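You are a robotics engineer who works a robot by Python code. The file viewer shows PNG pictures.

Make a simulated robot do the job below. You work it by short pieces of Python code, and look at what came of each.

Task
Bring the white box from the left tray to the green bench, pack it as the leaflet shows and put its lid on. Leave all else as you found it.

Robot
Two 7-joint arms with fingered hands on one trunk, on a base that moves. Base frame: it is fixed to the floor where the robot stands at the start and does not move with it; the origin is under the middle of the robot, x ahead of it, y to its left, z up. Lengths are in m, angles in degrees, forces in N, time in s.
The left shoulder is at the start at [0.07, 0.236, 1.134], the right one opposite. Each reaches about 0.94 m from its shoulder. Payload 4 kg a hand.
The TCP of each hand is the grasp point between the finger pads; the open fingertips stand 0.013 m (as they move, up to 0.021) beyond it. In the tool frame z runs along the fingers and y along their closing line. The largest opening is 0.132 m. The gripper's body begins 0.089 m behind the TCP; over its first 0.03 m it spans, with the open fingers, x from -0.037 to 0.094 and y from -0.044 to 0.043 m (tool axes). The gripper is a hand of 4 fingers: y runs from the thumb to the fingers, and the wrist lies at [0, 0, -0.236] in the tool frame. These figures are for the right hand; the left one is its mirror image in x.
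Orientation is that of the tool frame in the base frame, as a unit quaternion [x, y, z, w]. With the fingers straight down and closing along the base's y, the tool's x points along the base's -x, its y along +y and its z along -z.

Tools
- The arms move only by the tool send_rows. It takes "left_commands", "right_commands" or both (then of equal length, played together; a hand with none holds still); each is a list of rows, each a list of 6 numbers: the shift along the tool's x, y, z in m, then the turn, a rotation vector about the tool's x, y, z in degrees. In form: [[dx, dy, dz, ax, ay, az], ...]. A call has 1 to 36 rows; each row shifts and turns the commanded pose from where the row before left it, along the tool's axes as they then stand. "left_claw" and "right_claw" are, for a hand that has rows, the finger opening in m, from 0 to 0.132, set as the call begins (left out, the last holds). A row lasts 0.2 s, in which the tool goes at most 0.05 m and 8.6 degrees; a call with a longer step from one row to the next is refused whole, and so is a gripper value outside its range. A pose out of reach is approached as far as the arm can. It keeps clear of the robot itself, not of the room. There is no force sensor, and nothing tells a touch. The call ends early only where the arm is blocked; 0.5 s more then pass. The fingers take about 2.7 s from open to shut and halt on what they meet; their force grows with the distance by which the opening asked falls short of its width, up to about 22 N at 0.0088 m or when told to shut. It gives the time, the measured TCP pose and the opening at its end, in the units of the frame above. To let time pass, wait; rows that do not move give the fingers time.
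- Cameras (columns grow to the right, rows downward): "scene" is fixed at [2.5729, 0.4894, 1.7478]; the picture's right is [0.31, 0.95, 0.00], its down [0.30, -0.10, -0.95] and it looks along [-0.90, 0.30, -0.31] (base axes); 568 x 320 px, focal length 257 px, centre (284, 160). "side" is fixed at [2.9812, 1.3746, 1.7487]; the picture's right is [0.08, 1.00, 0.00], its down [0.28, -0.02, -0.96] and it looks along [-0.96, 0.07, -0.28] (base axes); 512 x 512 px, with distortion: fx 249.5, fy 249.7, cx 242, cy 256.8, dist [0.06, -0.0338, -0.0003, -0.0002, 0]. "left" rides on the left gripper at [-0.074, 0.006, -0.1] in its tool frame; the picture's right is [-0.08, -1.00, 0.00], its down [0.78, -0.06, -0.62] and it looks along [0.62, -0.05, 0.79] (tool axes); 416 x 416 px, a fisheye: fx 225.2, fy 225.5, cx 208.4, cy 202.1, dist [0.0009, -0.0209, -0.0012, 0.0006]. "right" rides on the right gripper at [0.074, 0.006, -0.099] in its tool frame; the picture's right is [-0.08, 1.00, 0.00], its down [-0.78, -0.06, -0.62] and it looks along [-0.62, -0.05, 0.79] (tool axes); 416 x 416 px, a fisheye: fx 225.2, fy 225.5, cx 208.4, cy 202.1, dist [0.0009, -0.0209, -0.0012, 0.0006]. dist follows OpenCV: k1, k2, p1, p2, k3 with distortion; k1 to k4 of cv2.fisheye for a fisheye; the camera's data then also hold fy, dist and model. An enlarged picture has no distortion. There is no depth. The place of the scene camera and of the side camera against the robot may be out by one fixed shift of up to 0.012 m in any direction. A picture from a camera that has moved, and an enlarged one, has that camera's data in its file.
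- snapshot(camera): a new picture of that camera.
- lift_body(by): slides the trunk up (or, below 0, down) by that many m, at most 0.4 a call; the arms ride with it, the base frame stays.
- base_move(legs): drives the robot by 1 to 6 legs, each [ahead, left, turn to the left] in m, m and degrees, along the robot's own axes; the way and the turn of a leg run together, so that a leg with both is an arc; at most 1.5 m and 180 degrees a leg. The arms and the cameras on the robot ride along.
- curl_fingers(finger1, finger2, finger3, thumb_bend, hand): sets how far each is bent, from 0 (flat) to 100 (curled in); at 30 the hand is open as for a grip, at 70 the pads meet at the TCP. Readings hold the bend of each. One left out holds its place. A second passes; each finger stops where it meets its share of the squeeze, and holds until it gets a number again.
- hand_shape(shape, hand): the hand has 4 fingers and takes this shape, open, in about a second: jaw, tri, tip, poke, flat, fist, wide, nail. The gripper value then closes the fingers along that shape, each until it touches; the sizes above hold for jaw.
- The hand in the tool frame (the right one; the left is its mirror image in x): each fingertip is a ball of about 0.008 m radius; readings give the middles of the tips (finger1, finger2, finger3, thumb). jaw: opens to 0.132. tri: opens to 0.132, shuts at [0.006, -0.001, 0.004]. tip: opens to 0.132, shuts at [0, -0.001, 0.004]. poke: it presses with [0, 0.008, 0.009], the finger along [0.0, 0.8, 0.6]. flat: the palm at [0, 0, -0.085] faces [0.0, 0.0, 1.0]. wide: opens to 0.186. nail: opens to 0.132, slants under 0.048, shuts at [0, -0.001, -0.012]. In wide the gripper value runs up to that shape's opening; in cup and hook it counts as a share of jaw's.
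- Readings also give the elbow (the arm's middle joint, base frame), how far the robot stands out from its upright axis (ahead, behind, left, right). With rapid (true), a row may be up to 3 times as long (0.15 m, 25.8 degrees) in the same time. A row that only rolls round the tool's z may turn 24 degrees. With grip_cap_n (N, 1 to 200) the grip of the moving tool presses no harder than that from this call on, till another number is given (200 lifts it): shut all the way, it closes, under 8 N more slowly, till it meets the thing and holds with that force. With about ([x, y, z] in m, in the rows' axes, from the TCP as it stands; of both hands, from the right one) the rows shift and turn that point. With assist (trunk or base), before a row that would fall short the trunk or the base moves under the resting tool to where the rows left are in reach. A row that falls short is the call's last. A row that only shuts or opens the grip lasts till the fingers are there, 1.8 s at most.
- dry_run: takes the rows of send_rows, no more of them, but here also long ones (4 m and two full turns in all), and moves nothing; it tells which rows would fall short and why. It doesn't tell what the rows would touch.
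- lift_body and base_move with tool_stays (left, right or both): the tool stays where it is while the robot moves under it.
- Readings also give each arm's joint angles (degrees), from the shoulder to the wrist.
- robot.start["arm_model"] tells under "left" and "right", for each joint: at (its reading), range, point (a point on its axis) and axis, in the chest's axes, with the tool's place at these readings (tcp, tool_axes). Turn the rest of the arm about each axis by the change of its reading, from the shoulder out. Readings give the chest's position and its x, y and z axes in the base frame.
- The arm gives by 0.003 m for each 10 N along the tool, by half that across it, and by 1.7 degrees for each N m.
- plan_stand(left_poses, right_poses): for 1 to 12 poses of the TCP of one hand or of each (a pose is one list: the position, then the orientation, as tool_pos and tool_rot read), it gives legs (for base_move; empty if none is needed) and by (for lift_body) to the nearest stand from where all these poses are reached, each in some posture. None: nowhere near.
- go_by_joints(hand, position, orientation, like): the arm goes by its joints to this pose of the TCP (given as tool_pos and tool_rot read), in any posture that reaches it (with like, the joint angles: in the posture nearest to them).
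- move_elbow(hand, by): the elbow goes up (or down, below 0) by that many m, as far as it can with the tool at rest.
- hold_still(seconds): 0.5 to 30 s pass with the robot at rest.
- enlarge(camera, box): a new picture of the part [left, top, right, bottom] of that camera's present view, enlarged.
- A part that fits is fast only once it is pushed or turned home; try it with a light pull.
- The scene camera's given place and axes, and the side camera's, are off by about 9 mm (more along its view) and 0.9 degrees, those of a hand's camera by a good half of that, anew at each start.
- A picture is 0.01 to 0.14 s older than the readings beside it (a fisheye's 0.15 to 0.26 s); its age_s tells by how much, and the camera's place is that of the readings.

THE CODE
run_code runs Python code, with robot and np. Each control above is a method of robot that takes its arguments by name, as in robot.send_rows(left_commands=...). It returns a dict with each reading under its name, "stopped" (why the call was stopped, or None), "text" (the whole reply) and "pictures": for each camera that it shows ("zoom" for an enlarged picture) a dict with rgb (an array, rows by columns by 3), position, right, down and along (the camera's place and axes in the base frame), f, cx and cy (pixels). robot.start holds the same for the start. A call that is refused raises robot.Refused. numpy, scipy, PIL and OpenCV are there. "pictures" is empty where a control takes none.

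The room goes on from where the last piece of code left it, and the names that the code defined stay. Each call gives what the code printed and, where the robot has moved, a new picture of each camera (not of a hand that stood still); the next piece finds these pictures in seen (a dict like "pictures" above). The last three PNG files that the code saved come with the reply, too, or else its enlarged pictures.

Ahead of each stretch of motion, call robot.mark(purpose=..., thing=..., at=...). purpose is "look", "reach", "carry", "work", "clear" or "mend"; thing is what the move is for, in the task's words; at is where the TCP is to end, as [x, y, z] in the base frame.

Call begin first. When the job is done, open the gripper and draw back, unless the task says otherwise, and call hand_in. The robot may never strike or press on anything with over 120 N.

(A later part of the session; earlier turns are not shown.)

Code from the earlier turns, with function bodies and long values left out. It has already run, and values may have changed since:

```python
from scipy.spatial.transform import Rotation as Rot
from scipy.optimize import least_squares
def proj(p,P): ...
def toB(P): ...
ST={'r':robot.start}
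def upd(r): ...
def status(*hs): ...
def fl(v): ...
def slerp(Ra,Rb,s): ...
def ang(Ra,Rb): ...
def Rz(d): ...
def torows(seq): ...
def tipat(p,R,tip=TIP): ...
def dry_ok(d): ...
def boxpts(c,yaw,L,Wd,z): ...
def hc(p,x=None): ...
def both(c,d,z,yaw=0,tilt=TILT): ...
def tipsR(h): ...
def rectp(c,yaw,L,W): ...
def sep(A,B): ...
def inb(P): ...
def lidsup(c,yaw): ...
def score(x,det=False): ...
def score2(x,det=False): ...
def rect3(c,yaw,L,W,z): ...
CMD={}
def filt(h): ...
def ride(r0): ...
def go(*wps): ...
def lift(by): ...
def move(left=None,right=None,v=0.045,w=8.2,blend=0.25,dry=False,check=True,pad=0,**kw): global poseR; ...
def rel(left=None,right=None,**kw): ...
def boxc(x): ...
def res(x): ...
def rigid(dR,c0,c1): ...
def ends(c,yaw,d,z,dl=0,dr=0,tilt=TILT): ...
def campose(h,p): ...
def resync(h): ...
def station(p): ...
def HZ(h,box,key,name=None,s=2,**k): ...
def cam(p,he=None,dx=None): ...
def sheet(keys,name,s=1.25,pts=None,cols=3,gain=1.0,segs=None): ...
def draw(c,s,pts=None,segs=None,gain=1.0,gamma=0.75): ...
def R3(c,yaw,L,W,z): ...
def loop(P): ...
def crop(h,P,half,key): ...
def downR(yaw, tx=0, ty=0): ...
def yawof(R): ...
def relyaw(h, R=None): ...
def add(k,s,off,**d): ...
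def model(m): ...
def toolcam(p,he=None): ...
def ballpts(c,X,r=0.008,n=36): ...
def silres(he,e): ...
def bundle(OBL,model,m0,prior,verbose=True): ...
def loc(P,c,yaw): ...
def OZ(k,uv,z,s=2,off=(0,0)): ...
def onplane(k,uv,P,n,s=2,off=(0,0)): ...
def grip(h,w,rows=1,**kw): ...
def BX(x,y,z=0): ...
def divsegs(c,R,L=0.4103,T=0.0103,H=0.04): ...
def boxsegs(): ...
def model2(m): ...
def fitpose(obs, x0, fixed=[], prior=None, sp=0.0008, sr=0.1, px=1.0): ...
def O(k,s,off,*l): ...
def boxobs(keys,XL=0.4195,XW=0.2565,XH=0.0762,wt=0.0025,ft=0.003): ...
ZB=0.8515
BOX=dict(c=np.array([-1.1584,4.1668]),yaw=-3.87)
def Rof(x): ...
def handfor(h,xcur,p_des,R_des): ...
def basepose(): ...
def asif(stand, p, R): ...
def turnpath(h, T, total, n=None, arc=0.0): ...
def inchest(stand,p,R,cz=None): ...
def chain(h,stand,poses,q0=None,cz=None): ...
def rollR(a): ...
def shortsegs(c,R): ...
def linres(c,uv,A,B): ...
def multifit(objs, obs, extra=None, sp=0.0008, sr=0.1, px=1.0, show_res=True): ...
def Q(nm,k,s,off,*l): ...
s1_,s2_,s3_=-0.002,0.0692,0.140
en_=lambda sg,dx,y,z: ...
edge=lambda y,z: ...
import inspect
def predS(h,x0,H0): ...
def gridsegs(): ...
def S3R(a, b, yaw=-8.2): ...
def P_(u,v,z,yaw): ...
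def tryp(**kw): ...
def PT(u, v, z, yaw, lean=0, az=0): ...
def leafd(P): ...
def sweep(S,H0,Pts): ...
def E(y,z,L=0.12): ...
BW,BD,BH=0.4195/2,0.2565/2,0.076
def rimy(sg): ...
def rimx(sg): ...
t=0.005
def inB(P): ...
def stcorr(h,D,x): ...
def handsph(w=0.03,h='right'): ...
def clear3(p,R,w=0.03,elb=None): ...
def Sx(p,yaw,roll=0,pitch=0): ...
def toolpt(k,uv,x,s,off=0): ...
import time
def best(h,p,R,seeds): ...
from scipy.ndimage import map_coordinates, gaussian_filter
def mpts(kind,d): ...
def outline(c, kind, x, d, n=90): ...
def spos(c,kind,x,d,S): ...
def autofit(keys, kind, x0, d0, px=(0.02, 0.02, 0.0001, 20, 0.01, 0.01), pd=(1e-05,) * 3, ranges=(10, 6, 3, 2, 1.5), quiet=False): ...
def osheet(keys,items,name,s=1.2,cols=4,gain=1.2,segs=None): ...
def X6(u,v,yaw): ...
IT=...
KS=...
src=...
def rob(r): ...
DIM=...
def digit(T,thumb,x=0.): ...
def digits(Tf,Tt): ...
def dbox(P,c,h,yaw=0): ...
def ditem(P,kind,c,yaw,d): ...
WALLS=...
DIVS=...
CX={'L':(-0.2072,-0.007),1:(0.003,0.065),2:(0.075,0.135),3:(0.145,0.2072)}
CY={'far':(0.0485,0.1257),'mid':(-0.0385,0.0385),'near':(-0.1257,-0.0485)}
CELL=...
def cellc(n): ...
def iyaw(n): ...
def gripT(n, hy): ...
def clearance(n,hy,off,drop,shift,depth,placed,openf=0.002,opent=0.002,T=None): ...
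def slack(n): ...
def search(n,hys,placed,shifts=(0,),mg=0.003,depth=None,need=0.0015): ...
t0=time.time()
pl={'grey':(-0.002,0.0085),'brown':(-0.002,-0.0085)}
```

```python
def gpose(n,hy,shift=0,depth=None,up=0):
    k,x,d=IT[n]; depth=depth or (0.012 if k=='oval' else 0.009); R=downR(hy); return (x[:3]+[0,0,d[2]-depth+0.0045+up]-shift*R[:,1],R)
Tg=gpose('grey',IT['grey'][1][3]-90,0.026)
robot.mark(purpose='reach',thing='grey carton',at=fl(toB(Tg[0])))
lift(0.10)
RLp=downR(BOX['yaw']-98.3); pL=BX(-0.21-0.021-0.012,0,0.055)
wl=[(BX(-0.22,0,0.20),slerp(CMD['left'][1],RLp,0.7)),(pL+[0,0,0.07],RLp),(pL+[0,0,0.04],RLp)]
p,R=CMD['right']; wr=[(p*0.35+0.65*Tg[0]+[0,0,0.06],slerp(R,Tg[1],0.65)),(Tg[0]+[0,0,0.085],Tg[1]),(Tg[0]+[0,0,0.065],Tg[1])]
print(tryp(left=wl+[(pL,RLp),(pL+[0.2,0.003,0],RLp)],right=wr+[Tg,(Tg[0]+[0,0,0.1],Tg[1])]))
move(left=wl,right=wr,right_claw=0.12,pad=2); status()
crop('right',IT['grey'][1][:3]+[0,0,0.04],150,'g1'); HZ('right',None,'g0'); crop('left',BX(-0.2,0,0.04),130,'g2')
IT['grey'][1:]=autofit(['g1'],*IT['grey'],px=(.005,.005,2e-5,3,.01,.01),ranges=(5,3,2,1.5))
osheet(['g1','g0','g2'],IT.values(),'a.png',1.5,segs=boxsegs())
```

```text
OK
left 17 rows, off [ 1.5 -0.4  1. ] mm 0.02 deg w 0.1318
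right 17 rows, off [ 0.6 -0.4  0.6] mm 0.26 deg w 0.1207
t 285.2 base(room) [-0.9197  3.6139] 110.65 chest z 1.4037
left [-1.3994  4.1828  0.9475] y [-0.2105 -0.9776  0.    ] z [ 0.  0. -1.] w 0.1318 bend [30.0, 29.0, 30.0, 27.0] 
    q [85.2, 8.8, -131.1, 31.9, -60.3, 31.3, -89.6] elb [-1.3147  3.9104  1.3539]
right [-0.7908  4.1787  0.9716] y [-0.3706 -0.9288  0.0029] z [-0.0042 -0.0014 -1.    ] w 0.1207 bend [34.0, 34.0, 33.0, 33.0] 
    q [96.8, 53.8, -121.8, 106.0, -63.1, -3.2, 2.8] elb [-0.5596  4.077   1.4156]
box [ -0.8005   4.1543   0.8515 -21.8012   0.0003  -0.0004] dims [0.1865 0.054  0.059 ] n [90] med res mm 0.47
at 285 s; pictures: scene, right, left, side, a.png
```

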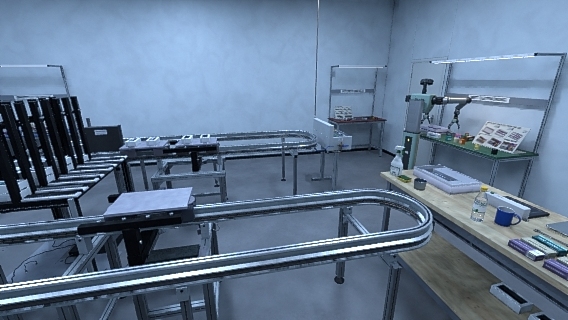

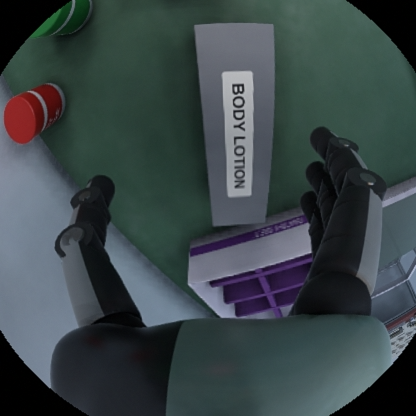

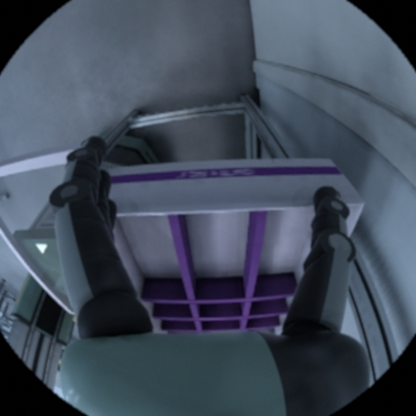

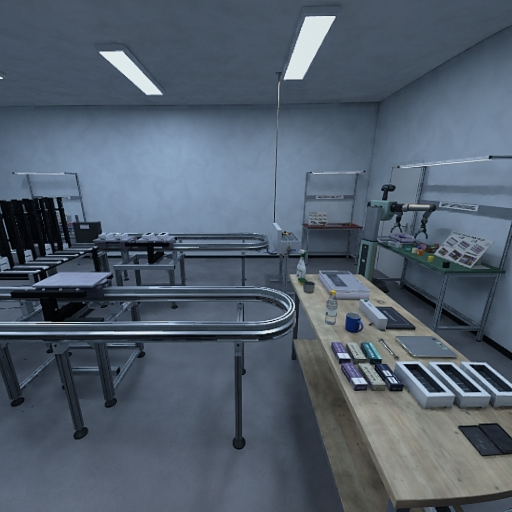

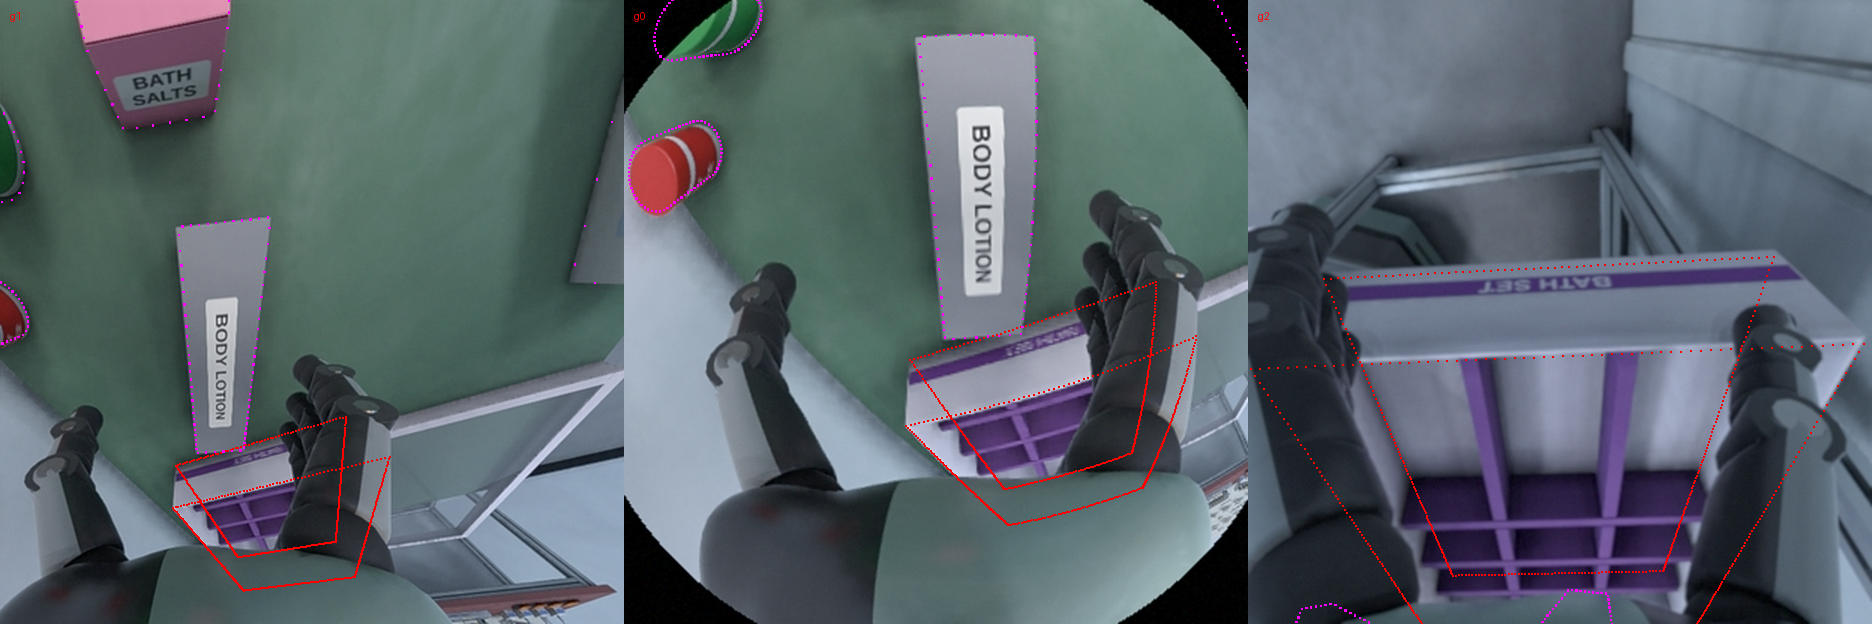

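```python
DIM['carton'][1]=0.0547
for n in('grey','brown','shampoo'): IT[n][2]=DIM['carton'].copy()
Tg=gpose('grey',IT['grey'][1][3]-90,0.026,0.010)
robot.mark(purpose='reach',thing='grey carton',at=fl(toB(Tg[0])))
move(left=[(pL+[0,0,0.02],RLp),(pL,RLp)],right=[(Tg[0]+[0,0,0.035],Tg[1]),Tg],v=0.025)
def curl(h,f,tb):
    f=np.broadcast_to(f,3) if f is not None else None; kw={} if f is None else dict(finger1=float(f[0]),finger2=float(f[1]),finger3=float(f[2]))
    if tb is not None: kw['thumb_bend']=float(tb)
    r=upd(robot.curl_fingers(hand=h,**kw)); filt(h); print(r['clock'],h,'w',r[h+'_grip_width'],r[h+'_bend'],r[h+'_fingertips'],r['stopped']); return r
r=curl('right',40.5,85); print(r['text'][:400])
crop('right',IT['grey'][1][:3]+[0,0,0.04],150,'g1'); osheet(['g1'],[IT['grey']],'a.png',1.8)
```

```text
left 4 rows, off [ 0.4  0.  -1.6] mm 0.12 deg w 0.1318
right 4 rows, off [-1.4  0.3  0.3] mm 0.27 deg w 0.1207
288.4 right w 0.0568 [37.0, 37.0, 37.0, 72.0] [[0.0233, 0.0632, 0.0045], [-0.0002, 0.0629, 0.0037], [-0.0231, 0.0638, 0.0039], [-0.0002, -0.0049, 0.0019]] None
clock: 288.4
left_tool_pos: [-0.9441, 4.3111, 0.9062]
left_tool_rot: [0.987, -0.159, 0.0, 0.001]
left_grip_width: 0.1318
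left_shape: jaw
left_bend: [30.0, 29.0, 30.0, 27.0]
left_fingertips: [[-0.0222, 0.0742, 0.0047], [-0.0004, 0.0741, 0.0066], [0.023, 0.0737, 0.0052], [0.0001, -0.076, 0.0037]]
left_joint angles: [79.6, 4.1, -138.6, 22.1, -54.8, 38.5, -87.6]
left_elbow: [-0.8614, 4.031, 1.3119]
ri
at 288 s; pictures: scene, right, left, side, a.png
```

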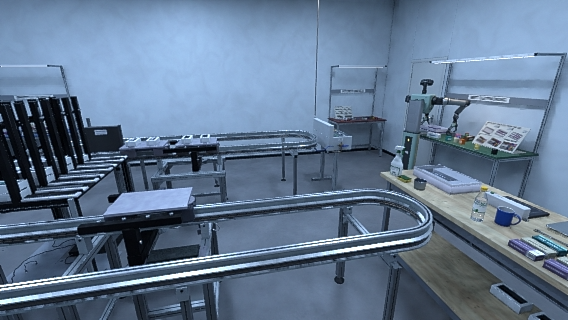

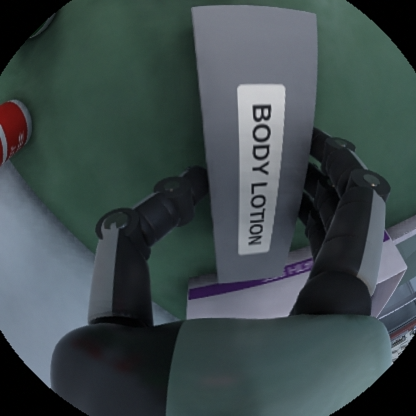

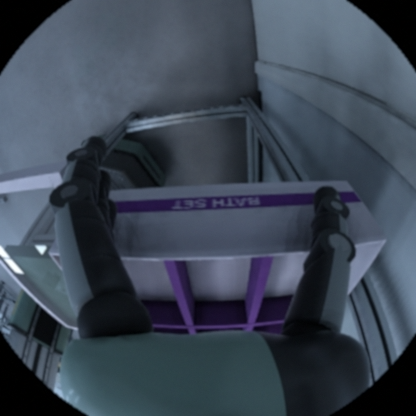

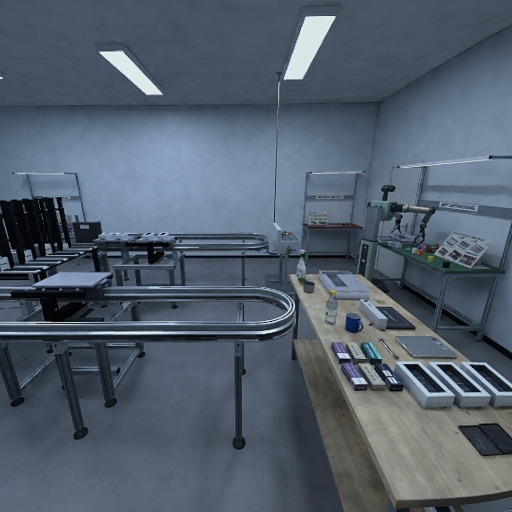

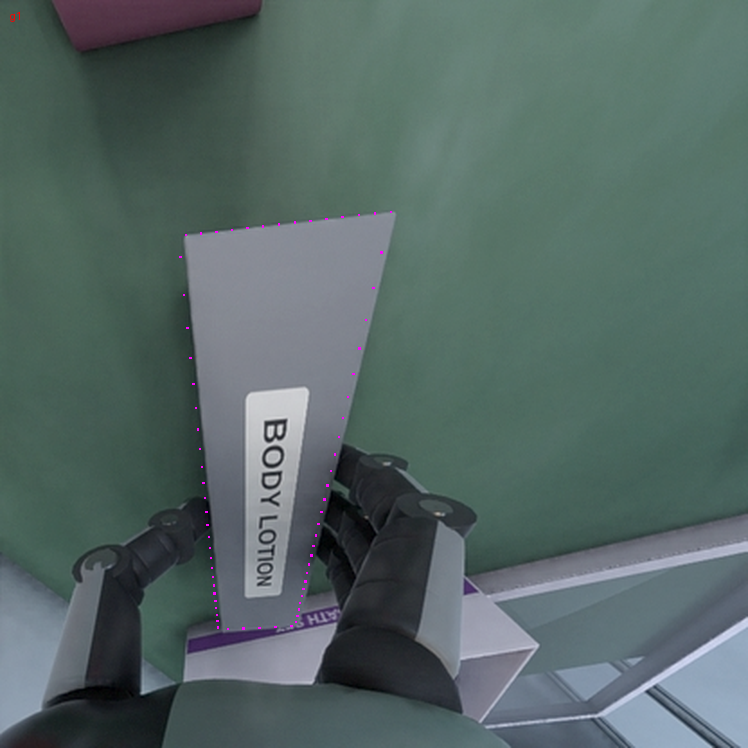

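```python
HELD={}
def took(h,n): HELD[h]=dict(n=n,H=(CMD[h][0].copy(),CMD[h][1].copy()),x=IT[n][1].copy())
def held(h):
    c,R=predS(h,HELD[h]['x'],HELD[h]['H']); return np.r_[c,Rot.from_matrix(R).as_euler('ZYX',degrees=True)]
def sethold(h,x): HELD[h].update(H=(CMD[h][0].copy(),CMD[h][1].copy()),x=np.array(x))
IT['grey'][1:]=autofit(['g1'],*IT['grey'],px=(.005,.005,2e-5,3,.01,.01),ranges=(3,2,1.5)); took('right','grey')
robot.mark(purpose='carry',thing='grey carton',at=fl(toB(CMD['right'][0]+[0,0,0.10])))
rel(right=[0,0,0.10],v=0.035,pad=1)
crop('right',held('right')[:3]+[0,0,0.04],150,'g1'); xg,_=autofit(['g1'],'box',held('right'),DIM['carton'],px=(.003,.003,.002,3,3,3),ranges=(4,3,2,1.5)); print(held('right').round(4), ST['r']['right_bend'])
osheet(['g1'],[('box',xg,DIM['carton'])],'a.png',1.5)
if abs(xg[2]-held('right')[2])<0.005:
    dpush=np.array([0.202,0.003,0])
    robot.mark(purpose='work',thing='white box',at=fl(toB(pL+dpush)))
    move(left=[(pL+dpush*0.08,RLp),(pL+dpush,RLp)],v=[0.008,0.018],pad=1)
    HZ('left',None,'l31'); HZ('right',None,'r31'); status()
    B0=dict(BOX); BOX['c']=np.array(B0['c'])+[0.19,0.003]
    osheet(['l31','r31'],[],'b.png',2,segs=boxsegs())
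```

```text
box [ -0.8014   4.1522   0.8515 -21.4578   0.0011  -0.0001] dims [0.1865 0.0547 0.059 ] n [86] med res mm 0.01
right 5 rows, off [ 2.1  0.4 -0.6] mm 0.06 deg w 0.0562
box [ -0.8012   4.1541   0.9537 -21.6727   1.2482   2.0342] dims [0.1865 0.0547 0.059 ] n [89] med res mm 0.02
[ -0.8004   4.1523   0.9512 -21.4433  -0.0011   0.0006] [38.0, 37.0, 37.0, 72.0]
left 15 rows, off [-0.5 -0.9 -0.8] mm 0.12 deg w 0.1321
t 293.5 base(room) [-0.9197  3.6139] 110.65 chest z 1.4009
left [-1.1994  4.1853  0.9057] y [-0.2105 -0.9776  0.002 ] z [-0.0001 -0.002  -1.    ] w 0.1321 bend [30.0, 29.0, 30.0, 28.0] 
    q [81.8, 0.5, -117.6, 46.9, -63.5, 11.9, -71.6] elb [-1.2633  3.9261  1.3359]
right [-0.7895  4.1786  1.0037] y [-0.3702 -0.9289 -0.0024] z [ 0.0023  0.0017 -1.    ] w 0.0562 bend [38.0, 37.0, 37.0, 72.0] 
    q [98.7, 55.7, -117.2, 108.6, -69.5, -1.9, 4.0] elb [-0.5475  4.0677  1.4189]
at 294 s; pictures: scene, right, left, side, a.png, b.png
```

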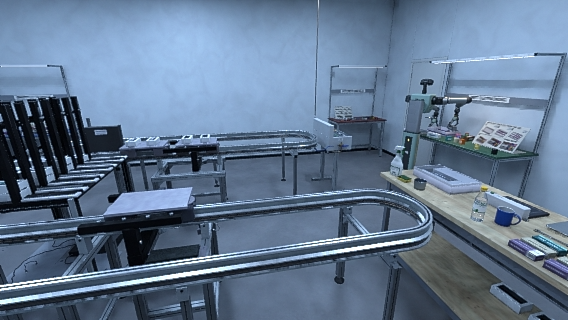

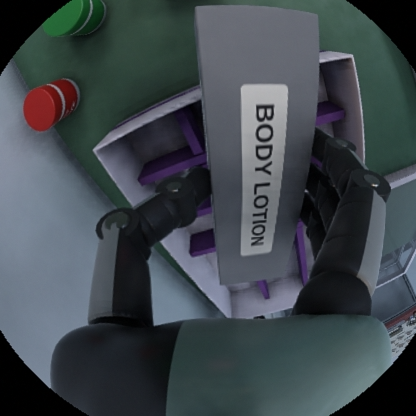

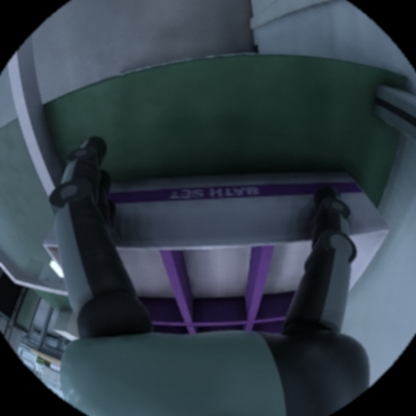

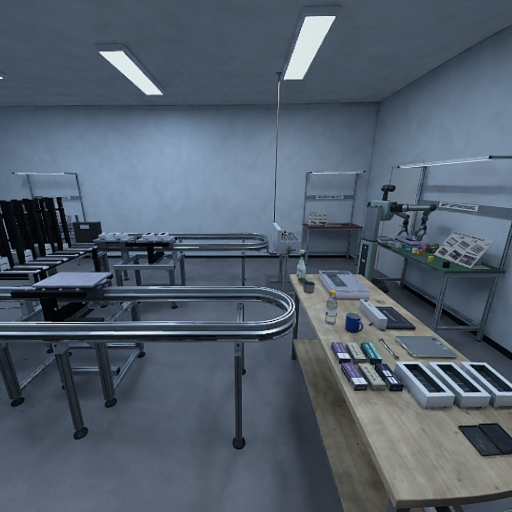

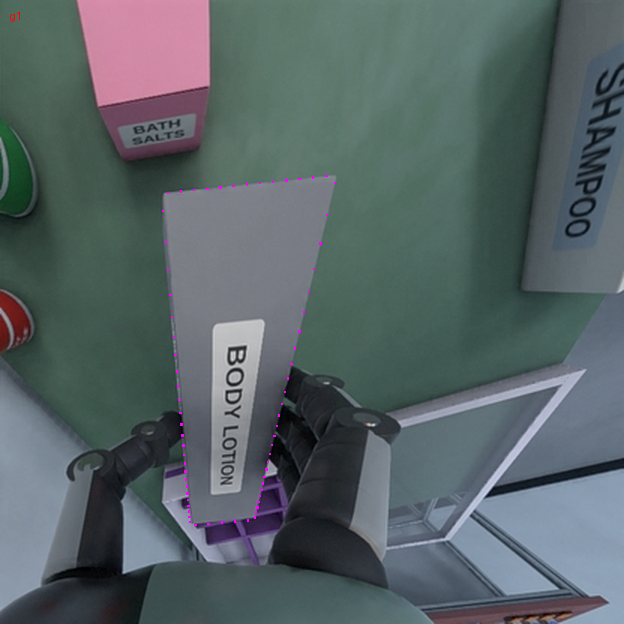

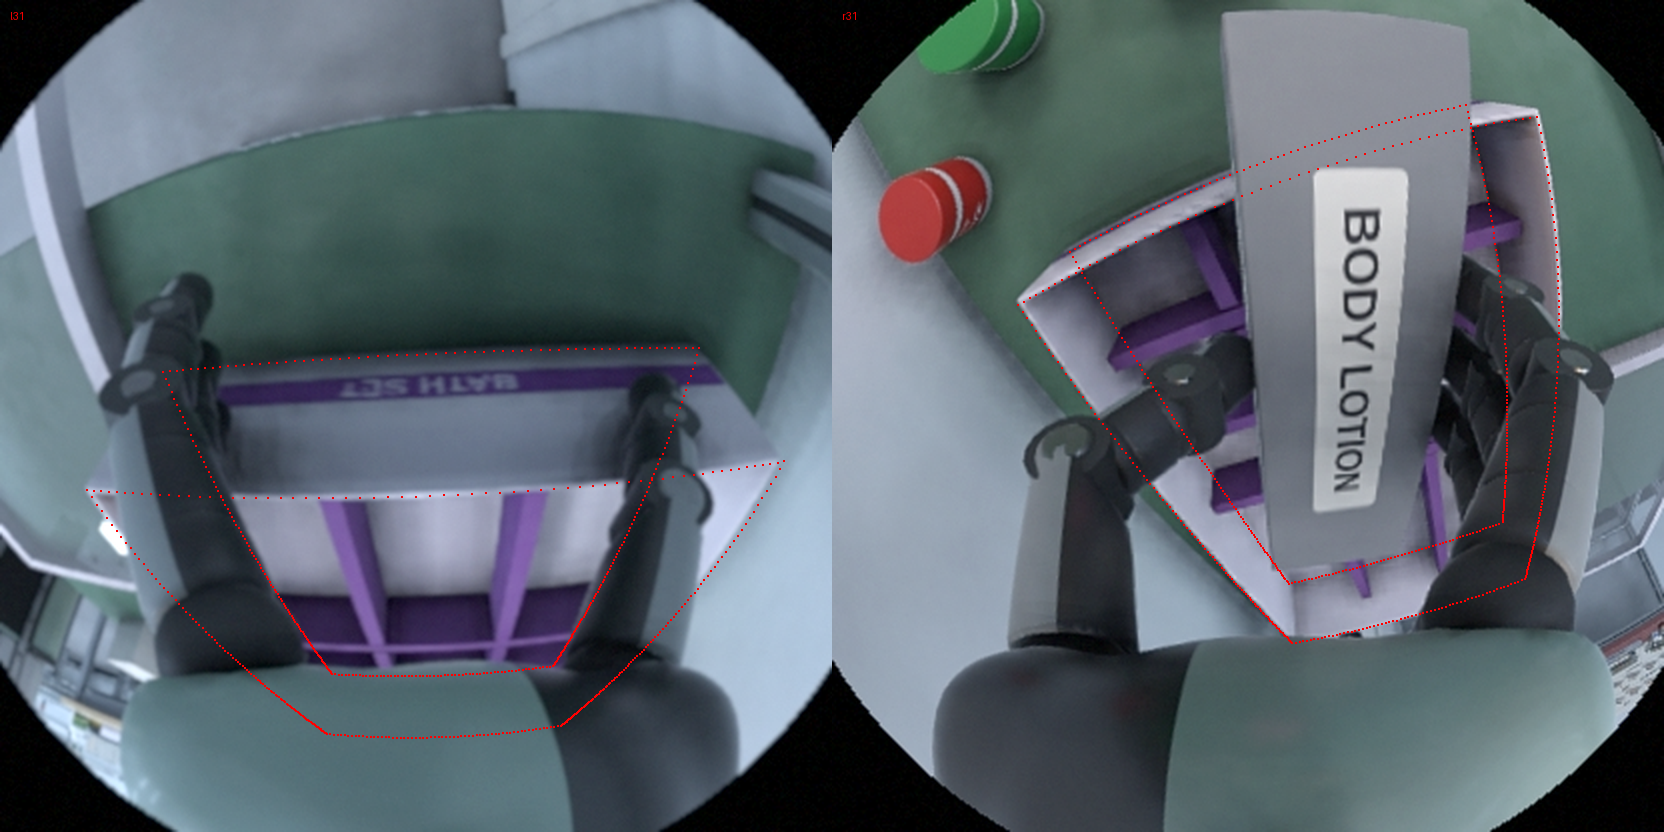

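```python
BD3=np.array([0.4195,0.2565,0.076])
def fitbox(keys,ranges=(4,3,2,1.5)):
    x,_=autofit(keys,'box',np.r_[BX(0,0,0),BOX['yaw'],0,0],BD3,px=(.005,.005,2e-5,2,.002,.002),ranges=ranges); return x
def setbox(x): BOX['c']=x[:2].copy(); BOX['yaw']=float(x[3])
xb=fitbox(['l31','r31']); setbox(xb); sethold('right',xg)
def cellpose(h,n,off,z,tilt=0,pitch=0):
    c=cellc(n); x=HELD[h]['x']; yw=BOX['yaw']+iyaw(n); yw+=180*np.round((HELD[h].get('goal',x[3])-yw)/180)
    return handfor(h,held(h),BX(c[0]+off[0],c[1]+off[1],z),Rot.from_rotvec(np.radians(tilt)*Rz(BOX['yaw'])[:,0]+np.radians(pitch)*Rz(BOX['yaw'])[:,1]).as_matrix()@Rz(yw))
T1=cellpose('right','grey',(-0.001,0.003),0.10); T2=cellpose('right','grey',(-0.001,0.003),0.083)
TLo=(BX(-0.30,-0.01,0.16),downR(BOX['yaw']-90)); pl_=CMD['left'][0]
robot.mark(purpose='carry',thing='grey carton',at=fl(toB(cellpose('right','grey',(0,0.008),0.003)[0])))
p,R=CMD['right']
move(left=[(pl_+[-0.025,0,0.012],RLp),(TLo[0]+[0.008,0,-0.01],TLo[1]),TLo],right=[(p+[-0.025,-0.008,0],R),T1,T2],pad=2)
crop('left',BX(-0.12,-0.06,0.08),90,'a1'); crop('left',BX(-0.1,0.0,0.05),130,'a2'); crop('right',BX(-0.1,-0.05,0.05),160,'b1')
xb=fitbox(['a2','b1']); xg,_=autofit(['a1','b1'],'box',held('right'),DIM['carton'],px=(.003,.003,.002,3,3,3),ranges=(4,3,2,1.5)); print(held('right').round(4))
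osheet(['a1','a2','b1'],[('box',xg,DIM['carton']),('box',xb,BD3)],'a.png',1.6)
```

```text
box [-0.9691  4.1685  0.8515 -3.5672  0.     -0.    ] dims [0.4195 0.2565 0.076 ] n [42, 51] med res mm 0.49
left 10 rows, off [-0.2  1.1  0. ] mm 0.56 deg w 0.1319
right 10 rows, off [ 0.1 -0.7  1.9] mm 0.24 deg w 0.0563
box [-0.9628  4.1693  0.8515 -3.2731 -0.0001 -0.    ] dims [0.4195 0.2565 0.076 ] n [65, 0] med res mm 0.54
box [-1.0819  4.0912  0.9342 -2.9877 -1.1144  0.7019] dims [0.1865 0.0547 0.059 ] n [42, 77] med res mm 0.29
[-1.0829  4.091   0.9352 -3.5197  0.0257  0.0368]
at 296 s; pictures: scene, right, left, side, a.png
```

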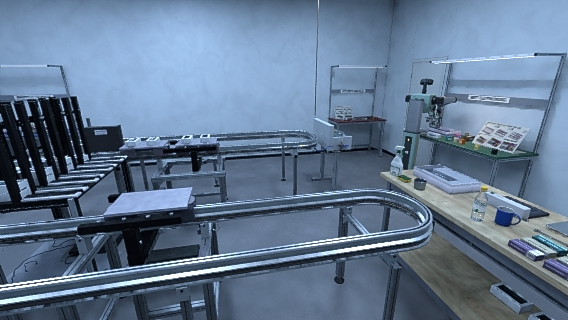

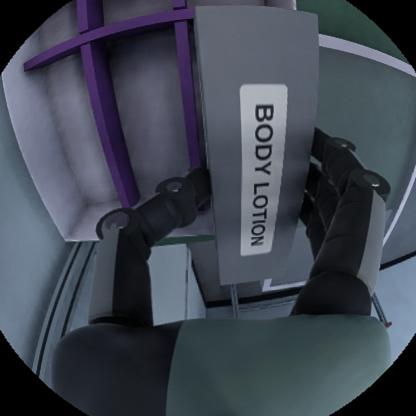

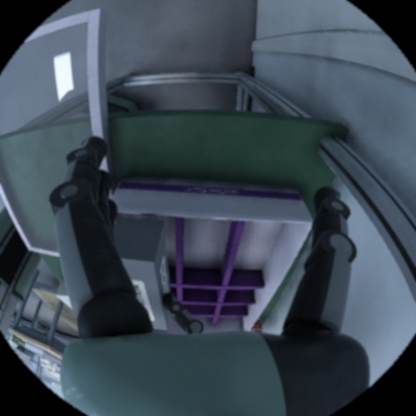

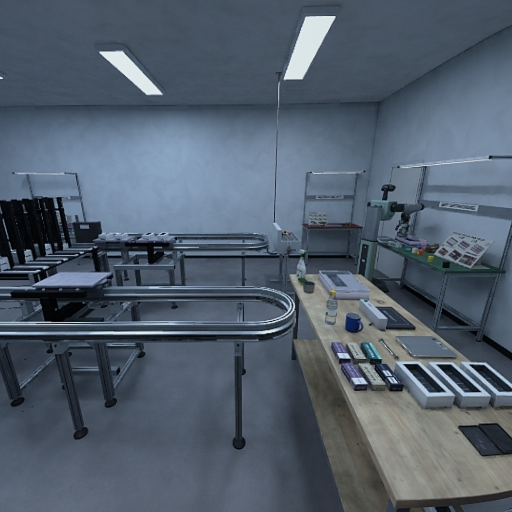

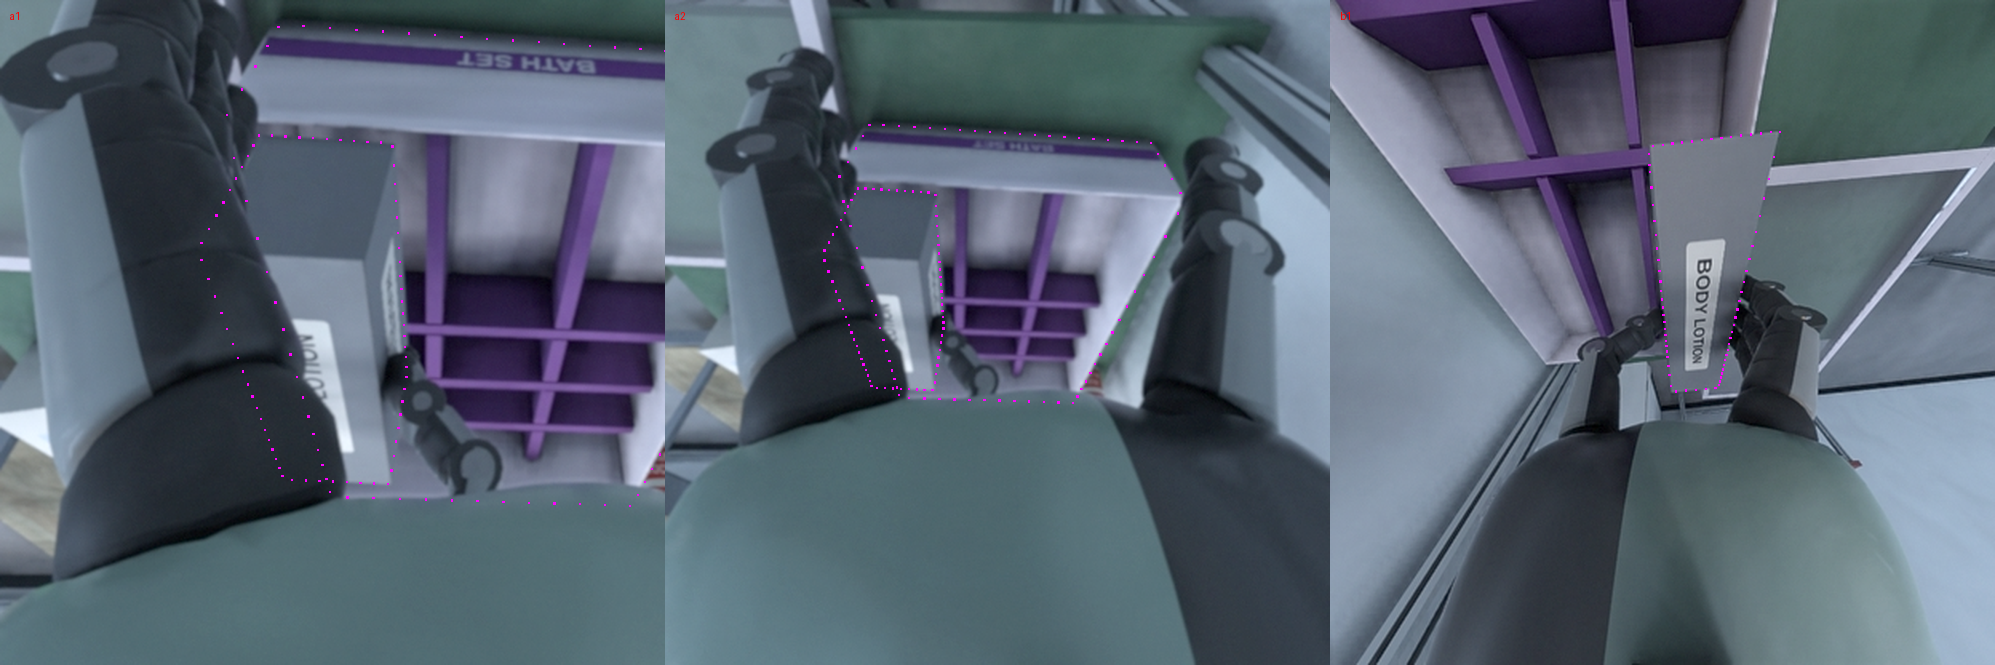

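```python
def feat(c,kind):
    a=gaussian_filter(c['rgb'].astype(float),(0.7,0.7,0)); R_,G_,B_=a[...,0],a[...,1],a[...,2]; S_=a.sum(2)+20
    if kind=='purple': return ((R_+B_)/2-G_)/S_*3
    return -(G_-(R_+B_)/2)/S_*3
def edgeobs(k,segs,kind,x,rg):
    c=cam(k); F=feat(c,kind); L=gaussian_filter(c['rgb'].astype(float)**0.75,(0.7,0.7,0)); R=Rof(x); O_=[]
    for A,B,N in segs:
        A,B,N=map(np.array,(A,B,N)); P=np.linspace(A,B,max(int(np.linalg.norm(B-A)/0.005),2)); W=P@R.T+x[:3]; dv=W-c['position']; m=dv@c['along']>0.3*np.linalg.norm(dv,axis=1)
        if not m.any(): continue
        P,W=P[m],W[m]; uv=proj(c,W); t_=proj(c,W+R@(B-A)/np.linalg.norm(B-A)*0.001)-uv; nr=np.c_[t_[:,1],-t_[:,0]]/np.linalg.norm(t_,axis=1)[:,None]; kk=((proj(c,W+R@N*0.001)-uv)*nr).sum(1); nr*=np.sign(kk)[:,None]; kk=np.abs(kk)
        for p_,u_,n_,k_ in zip(P,uv,nr,kk):
            if k_<0.3: continue
            R_=max(rg*k_,3)+3; o=np.arange(-R_,R_,0.5); G=u_+o[:,None]*n_
            if G.min()<1 or G[:,0].max()>F.shape[1]-2 or G[:,1].max()>F.shape[0]-2: continue
            f=map_coordinates(F,[G[:,1]-.5,G[:,0]-.5],order=1); V=np.stack([map_coordinates(L[...,i],[G[:,1]-.5,G[:,0]-.5],order=1) for i in range(3)],-1)
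            hi,lo=(0.28,0.16) if kind=='purple' else (-0.02,-0.09); j=np.nonzero((f[:-12]>hi)&(f[12:]<lo))[0]+6
            if not len(j): continue
            j0=j[np.abs(o[j]).argmin()]; jj=np.arange(max(j0-7,1),min(j0+8,len(o)-1)); g=np.linalg.norm(V[jj+1]-V[jj-1],axis=1); b=jj[g.argmax()]
            vin,vout=V[max(b-5,0)].mean(),V[min(b+5,len(o)-1)].mean()
            if (kind=='purple' and vout<vin*1.1) or (kind!='purple' and vin<vout*1.15): continue
            O_.append((p_,u_+o[b]*n_,n_,k_))
    return c,[np.array(a) for a in zip(*O_)]
RIM=[((-BW,s*BD,BH),(BW,s*BD,BH),(0,s,0)) for s in(1,-1)]+[((s*BW,-BD,BH),(s*BW,BD,BH),(s,0,0)) for s in(1,-1)]
GRID=[((-0.2,y+s*t,0.043),(0.2,y+s*t,0.043),(0,s,0)) for y in(0.0435,-0.0435) for s in(1,-1)]+[((x+s*t,-0.12,0.043),(x+s*t,0.12,0.043),(s,0,0)) for x in(s1_,s2_,s3_) for s in(1,-1)]
def edgefit(keys,segs,kind,x0,ranges=(5,3,2),pr=(.004,.004,1.5)):
    x=np.array(x0,float); ix=[0,1,3]
    for rg in ranges:
        M=[m for m in(edgeobs(k,segs,kind,x,rg) for k in keys) if len(m[1])]
        def res(z):
            y=x.copy(); y[ix]=z; return np.concatenate([rob(((proj(c,P@Rof(y).T+y[:3])-T_)*nr).sum(1)/kk/(0.3*rg)) for c,(P,T_,nr,kk) in M]+[(z-np.array(x0)[ix])/pr])
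        s=least_squares(res,x[ix],x_scale='jac'); x[ix]=s.x
    sd=np.sqrt(np.diag(np.linalg.inv(s.jac.T@s.jac)))*3
    print(kind,'rel. BOX mm',(loc(x[:3],BOX['c'],BOX['yaw'])[:2]*1000).round(1),'yaw',round(x[3]-BOX['yaw'],2),'n',[len(m[1][0]) for m in M],'sd',(sd*[1000,1000,1]).round(2)); ST['eo']=M; return x
def xbox(): return np.r_[BX(0,0,0),BOX['yaw'],0,0]
def wsegs(segs,x): return [(np.array(A)@Rof(x).T+x[:3],np.array(B)@Rof(x).T+x[:3]) for A,B,N in segs]
crop('right',BX(-0.05,0.06,0.05),100,'b2'); crop('right',BX(0.0,-0.12,0.07),70,'b3'); crop('left',BX(-0.12,0.08,0.07),70,'a3')
for ks in(['a1','a2','a3'],['b1','b2','b3']):
    xr=edgefit(ks,RIM,'rim',xbox()); xq=edgefit(ks,GRID,'purple',xbox())
xr=edgefit(['a1','a2','a3','b1','b2','b3'],RIM,'rim',xbox()); xq=edgefit(['a1','a2','a3','b1','b2','b3'],GRID,'purple',xbox())
osheet(['a1','a3','b2','b3'],[],'a.png',1.8,cols=2,segs=wsegs(RIM,xr)+wsegs(GRID,xq))
```

```text
rim rel. BOX mm [-3.2  0.2] yaw 0.35 n [57, 57] sd [1.33 0.27 0.15]
purple rel. BOX mm [-4.8 -3.7] yaw -1.57 n [51, 54, 19] sd [1.72 0.41 0.17]
rim rel. BOX mm [ 0.  -1.9] yaw 0.11 n [8, 8] sd [11.98  1.23  2.03]
purple rel. BOX mm [-2.9 -1.7] yaw -0.33 n [107, 71, 1] sd [0.47 0.5  0.27]
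rim rel. BOX mm [-3.4  0.2] yaw 0.3 n [57, 57, 9, 9] sd [1.54 0.27 0.15]
purple rel. BOX mm [-3.1 -1.7] yaw -0.43 n [52, 55, 18, 108, 74] sd [0.41 0.46 0.23]
at 296 s; pictures: a.png
```

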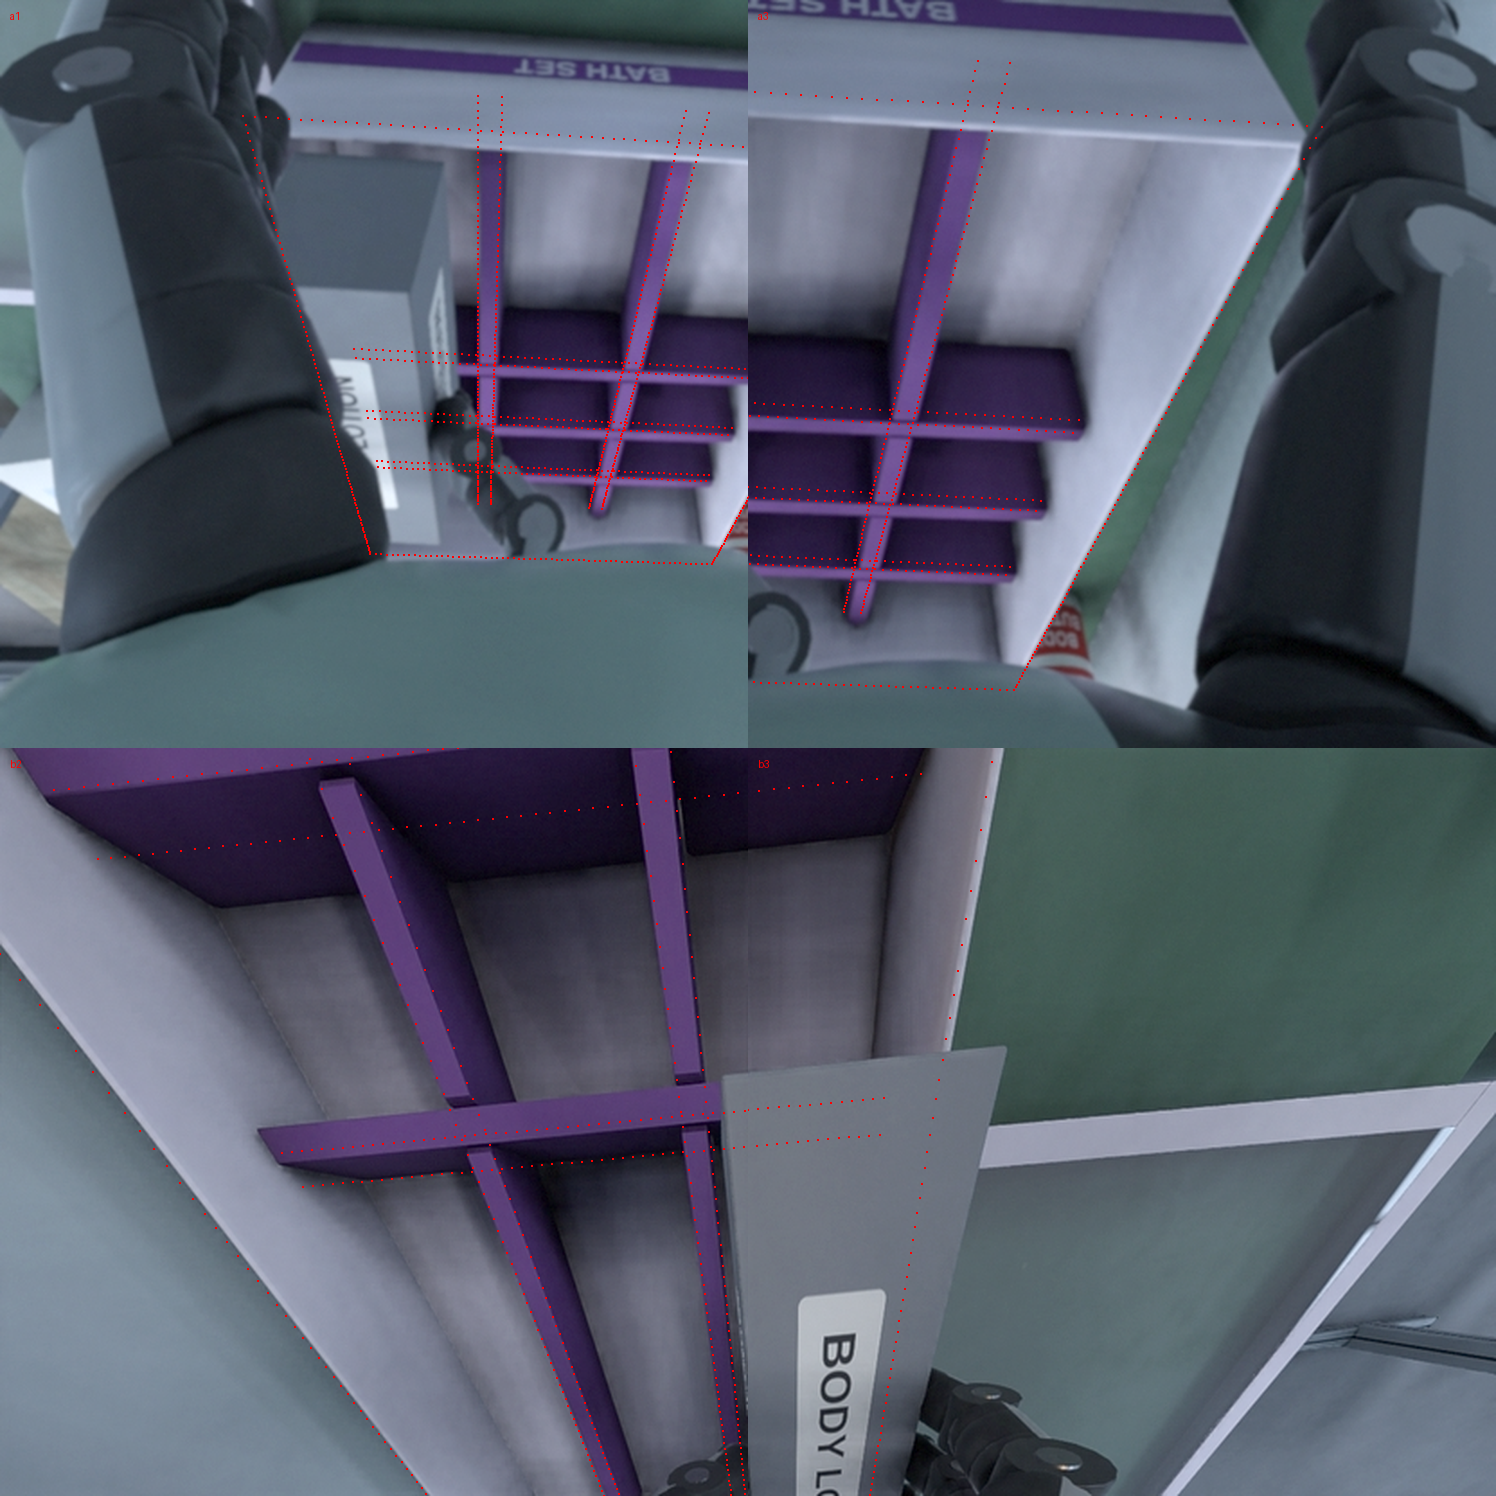

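```python
_edgeobs=edgeobs
def edgeobs(k,segs,kind,x,rg):
    cl=(cam(k)['position']-x[:3])@Rof(x); S2=[]
    for A,B,N in segs:
        dd=(cl-np.array(A))@np.array(N,float)
        if dd<-0.003: S2.append((A,B,N))
        elif dd>0.003: z=0.0035 if kind=='purple' else 0.0; S2.append(((A[0],A[1],z),(B[0],B[1],z),N))
    return _edgeobs(k,S2,kind,x,rg)
x00=xbox(); x00[:2]+=[0.005,-0.001]
for ks in(['a1','a2','a3'],['b1','b2','b3']):
    xr=edgefit(ks,RIM,'rim',x00); xq=edgefit(ks,GRID,'purple',x00)
ks=['a1','a2','a3','b1','b2','b3']; xr=edgefit(ks,RIM,'rim',x00); xq=edgefit(ks,GRID,'purple',x00)
osheet(['a1','a3','b2','b3'],[],'a.png',1.5,cols=2,segs=wsegs(RIM,xr)+wsegs(GRID,xq))
```

```text
rim rel. BOX mm [8.2 0.3] yaw 0.35 n [105, 56] sd [0.44 0.27 0.14]
purple rel. BOX mm [ 2.8 -0.4] yaw 0.19 n [124, 95, 70] sd [0.37 0.51 0.24]
rim rel. BOX mm [ 5.1 -1.9] yaw 0.18 n [8, 8] sd [11.98  1.1   2.04]
purple rel. BOX mm [ 5.9 -2. ] yaw -0.07 n [190, 146, 9] sd [0.25 0.27 0.12]
rim rel. BOX mm [8.1 0.2] yaw 0.31 n [1, 105, 56, 14, 9] sd [0.44 0.28 0.14]
purple rel. BOX mm [ 3.4 -1.6] yaw -0.22 n [125, 88, 71, 195, 140, 9] sd [0.31 0.28 0.14]
at 296 s; pictures: a.png
```

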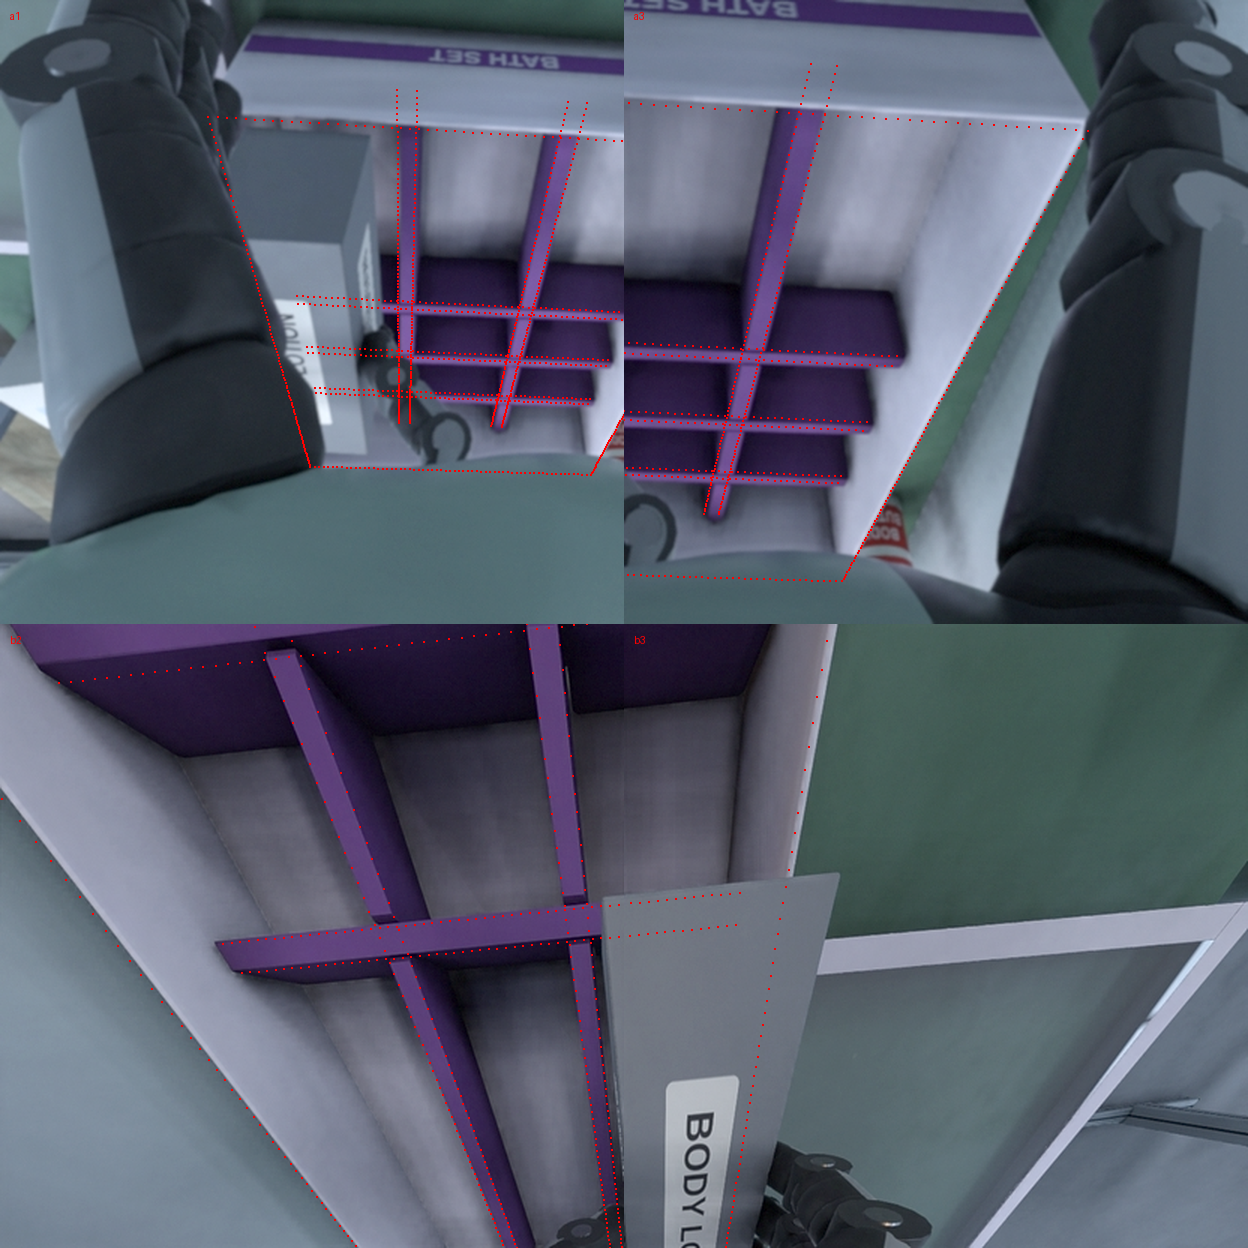

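```python
xq=edgefit(['b1','b2','b3'],GRID,'purple',x00); setbox(xq)
xg2,_=autofit(['b1'],'box',xg,DIM['carton'],px=(.002,.002,.001,1,0.5,1),ranges=(3,2,1.5)); sethold('right',xg2); print(loc(xg2[:3],BOX['c'],BOX['yaw']))
def realclear(h,T,n,placed={}):
    ft=np.array(ST['r'][h+'_fingertips']); sx=1 if h=='right' else -1; L=digits(ft[:3,1],-ft[3,1]); L[:,0]*=sx; P=((L[:,:3]@T[1].T+T[0])-BX(0,0,0))@Rz(BOX['yaw'])
    o={'wall':min((dbox(P,*w)-L[:,3]).min() for w in WALLS),'div':min((dbox(P,*w)-L[:,3]).min() for w in DIVS)}
    for m,po in placed.items(): o[m]=(ditem(P,IT[m][0],cellc(m)+[po[0],po[1],0],iyaw(m),IT[m][2])-L[:,3]).min()
    return {k:round(float(v)*1000,1) for k,v in o.items() if v<0.02}
for z in(0.035,0.025,0.015,0.005): print(z,realclear('right',cellpose('right','grey',(0,0.0085),z),'grey'))
move(right=[cellpose('right','grey',(0,0.004),0.076),cellpose('right','grey',(0,0.004),0.042),cellpose('right','grey',(0,0.0085),0.033)],v=[0.01,0.015,0.008],pad=2)
crop('right',BX(-0.09,-0.10,0.07),110,'b1'); crop('right',BX(-0.05,0.03,0.05),100,'b2'); crop('left',BX(-0.12,-0.05,0.06),60,'a1')
xq=edgefit(['b1','b2'],GRID,'purple',xbox(),(3,2)); xg2,_=autofit(['b1'],'box',held('right'),DIM['carton'],px=(.002,.002,.001,1,0.5,1),ranges=(3,2,1.5))
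print('carton in grid',((xg2[:3]-xq[:3])@Rof(xq)-cellc('grey')).round(4),xg2[3]-xq[3])
osheet(['b1','b2','a1'],[('box',xg2,DIM['carton'])],'a.png',1.6,segs=wsegs(RIM,xq))
```

```text
purple rel. BOX mm [ 5.9 -2. ] yaw -0.07 n [190, 146, 9] sd [0.25 0.27 0.12]
box [-1.0823  4.091   0.9344 -3.0821 -0.6137  0.5539] dims [0.1865 0.0547 0.059 ] n [77] med res mm 0.05
[-0.1139 -0.0825  0.0829]
0.035 {'wall': 7.3}
0.025 {'wall': 5.7, 'div': 17.9}
0.015 {'wall': 5.6, 'div': 7.9}
0.005 {'wall': 5.4, 'div': -2.1}
right 8 rows, off [-0.2  0.2  0.2] mm 0.17 deg w 0.0563
purple rel. BOX mm [-2.1  0.7] yaw -0.12 n [38, 113] sd [0.41 0.34 0.19]
box [-1.0752  4.0954  0.884  -3.8222 -0.0246  0.7434] dims [0.1865 0.0547 0.059 ] n [79] med res mm 0.04
carton in grid [0.0023 0.0085 0.0295] -0.07205207714830841
at 298 s; pictures: scene, right, side, a.png
```

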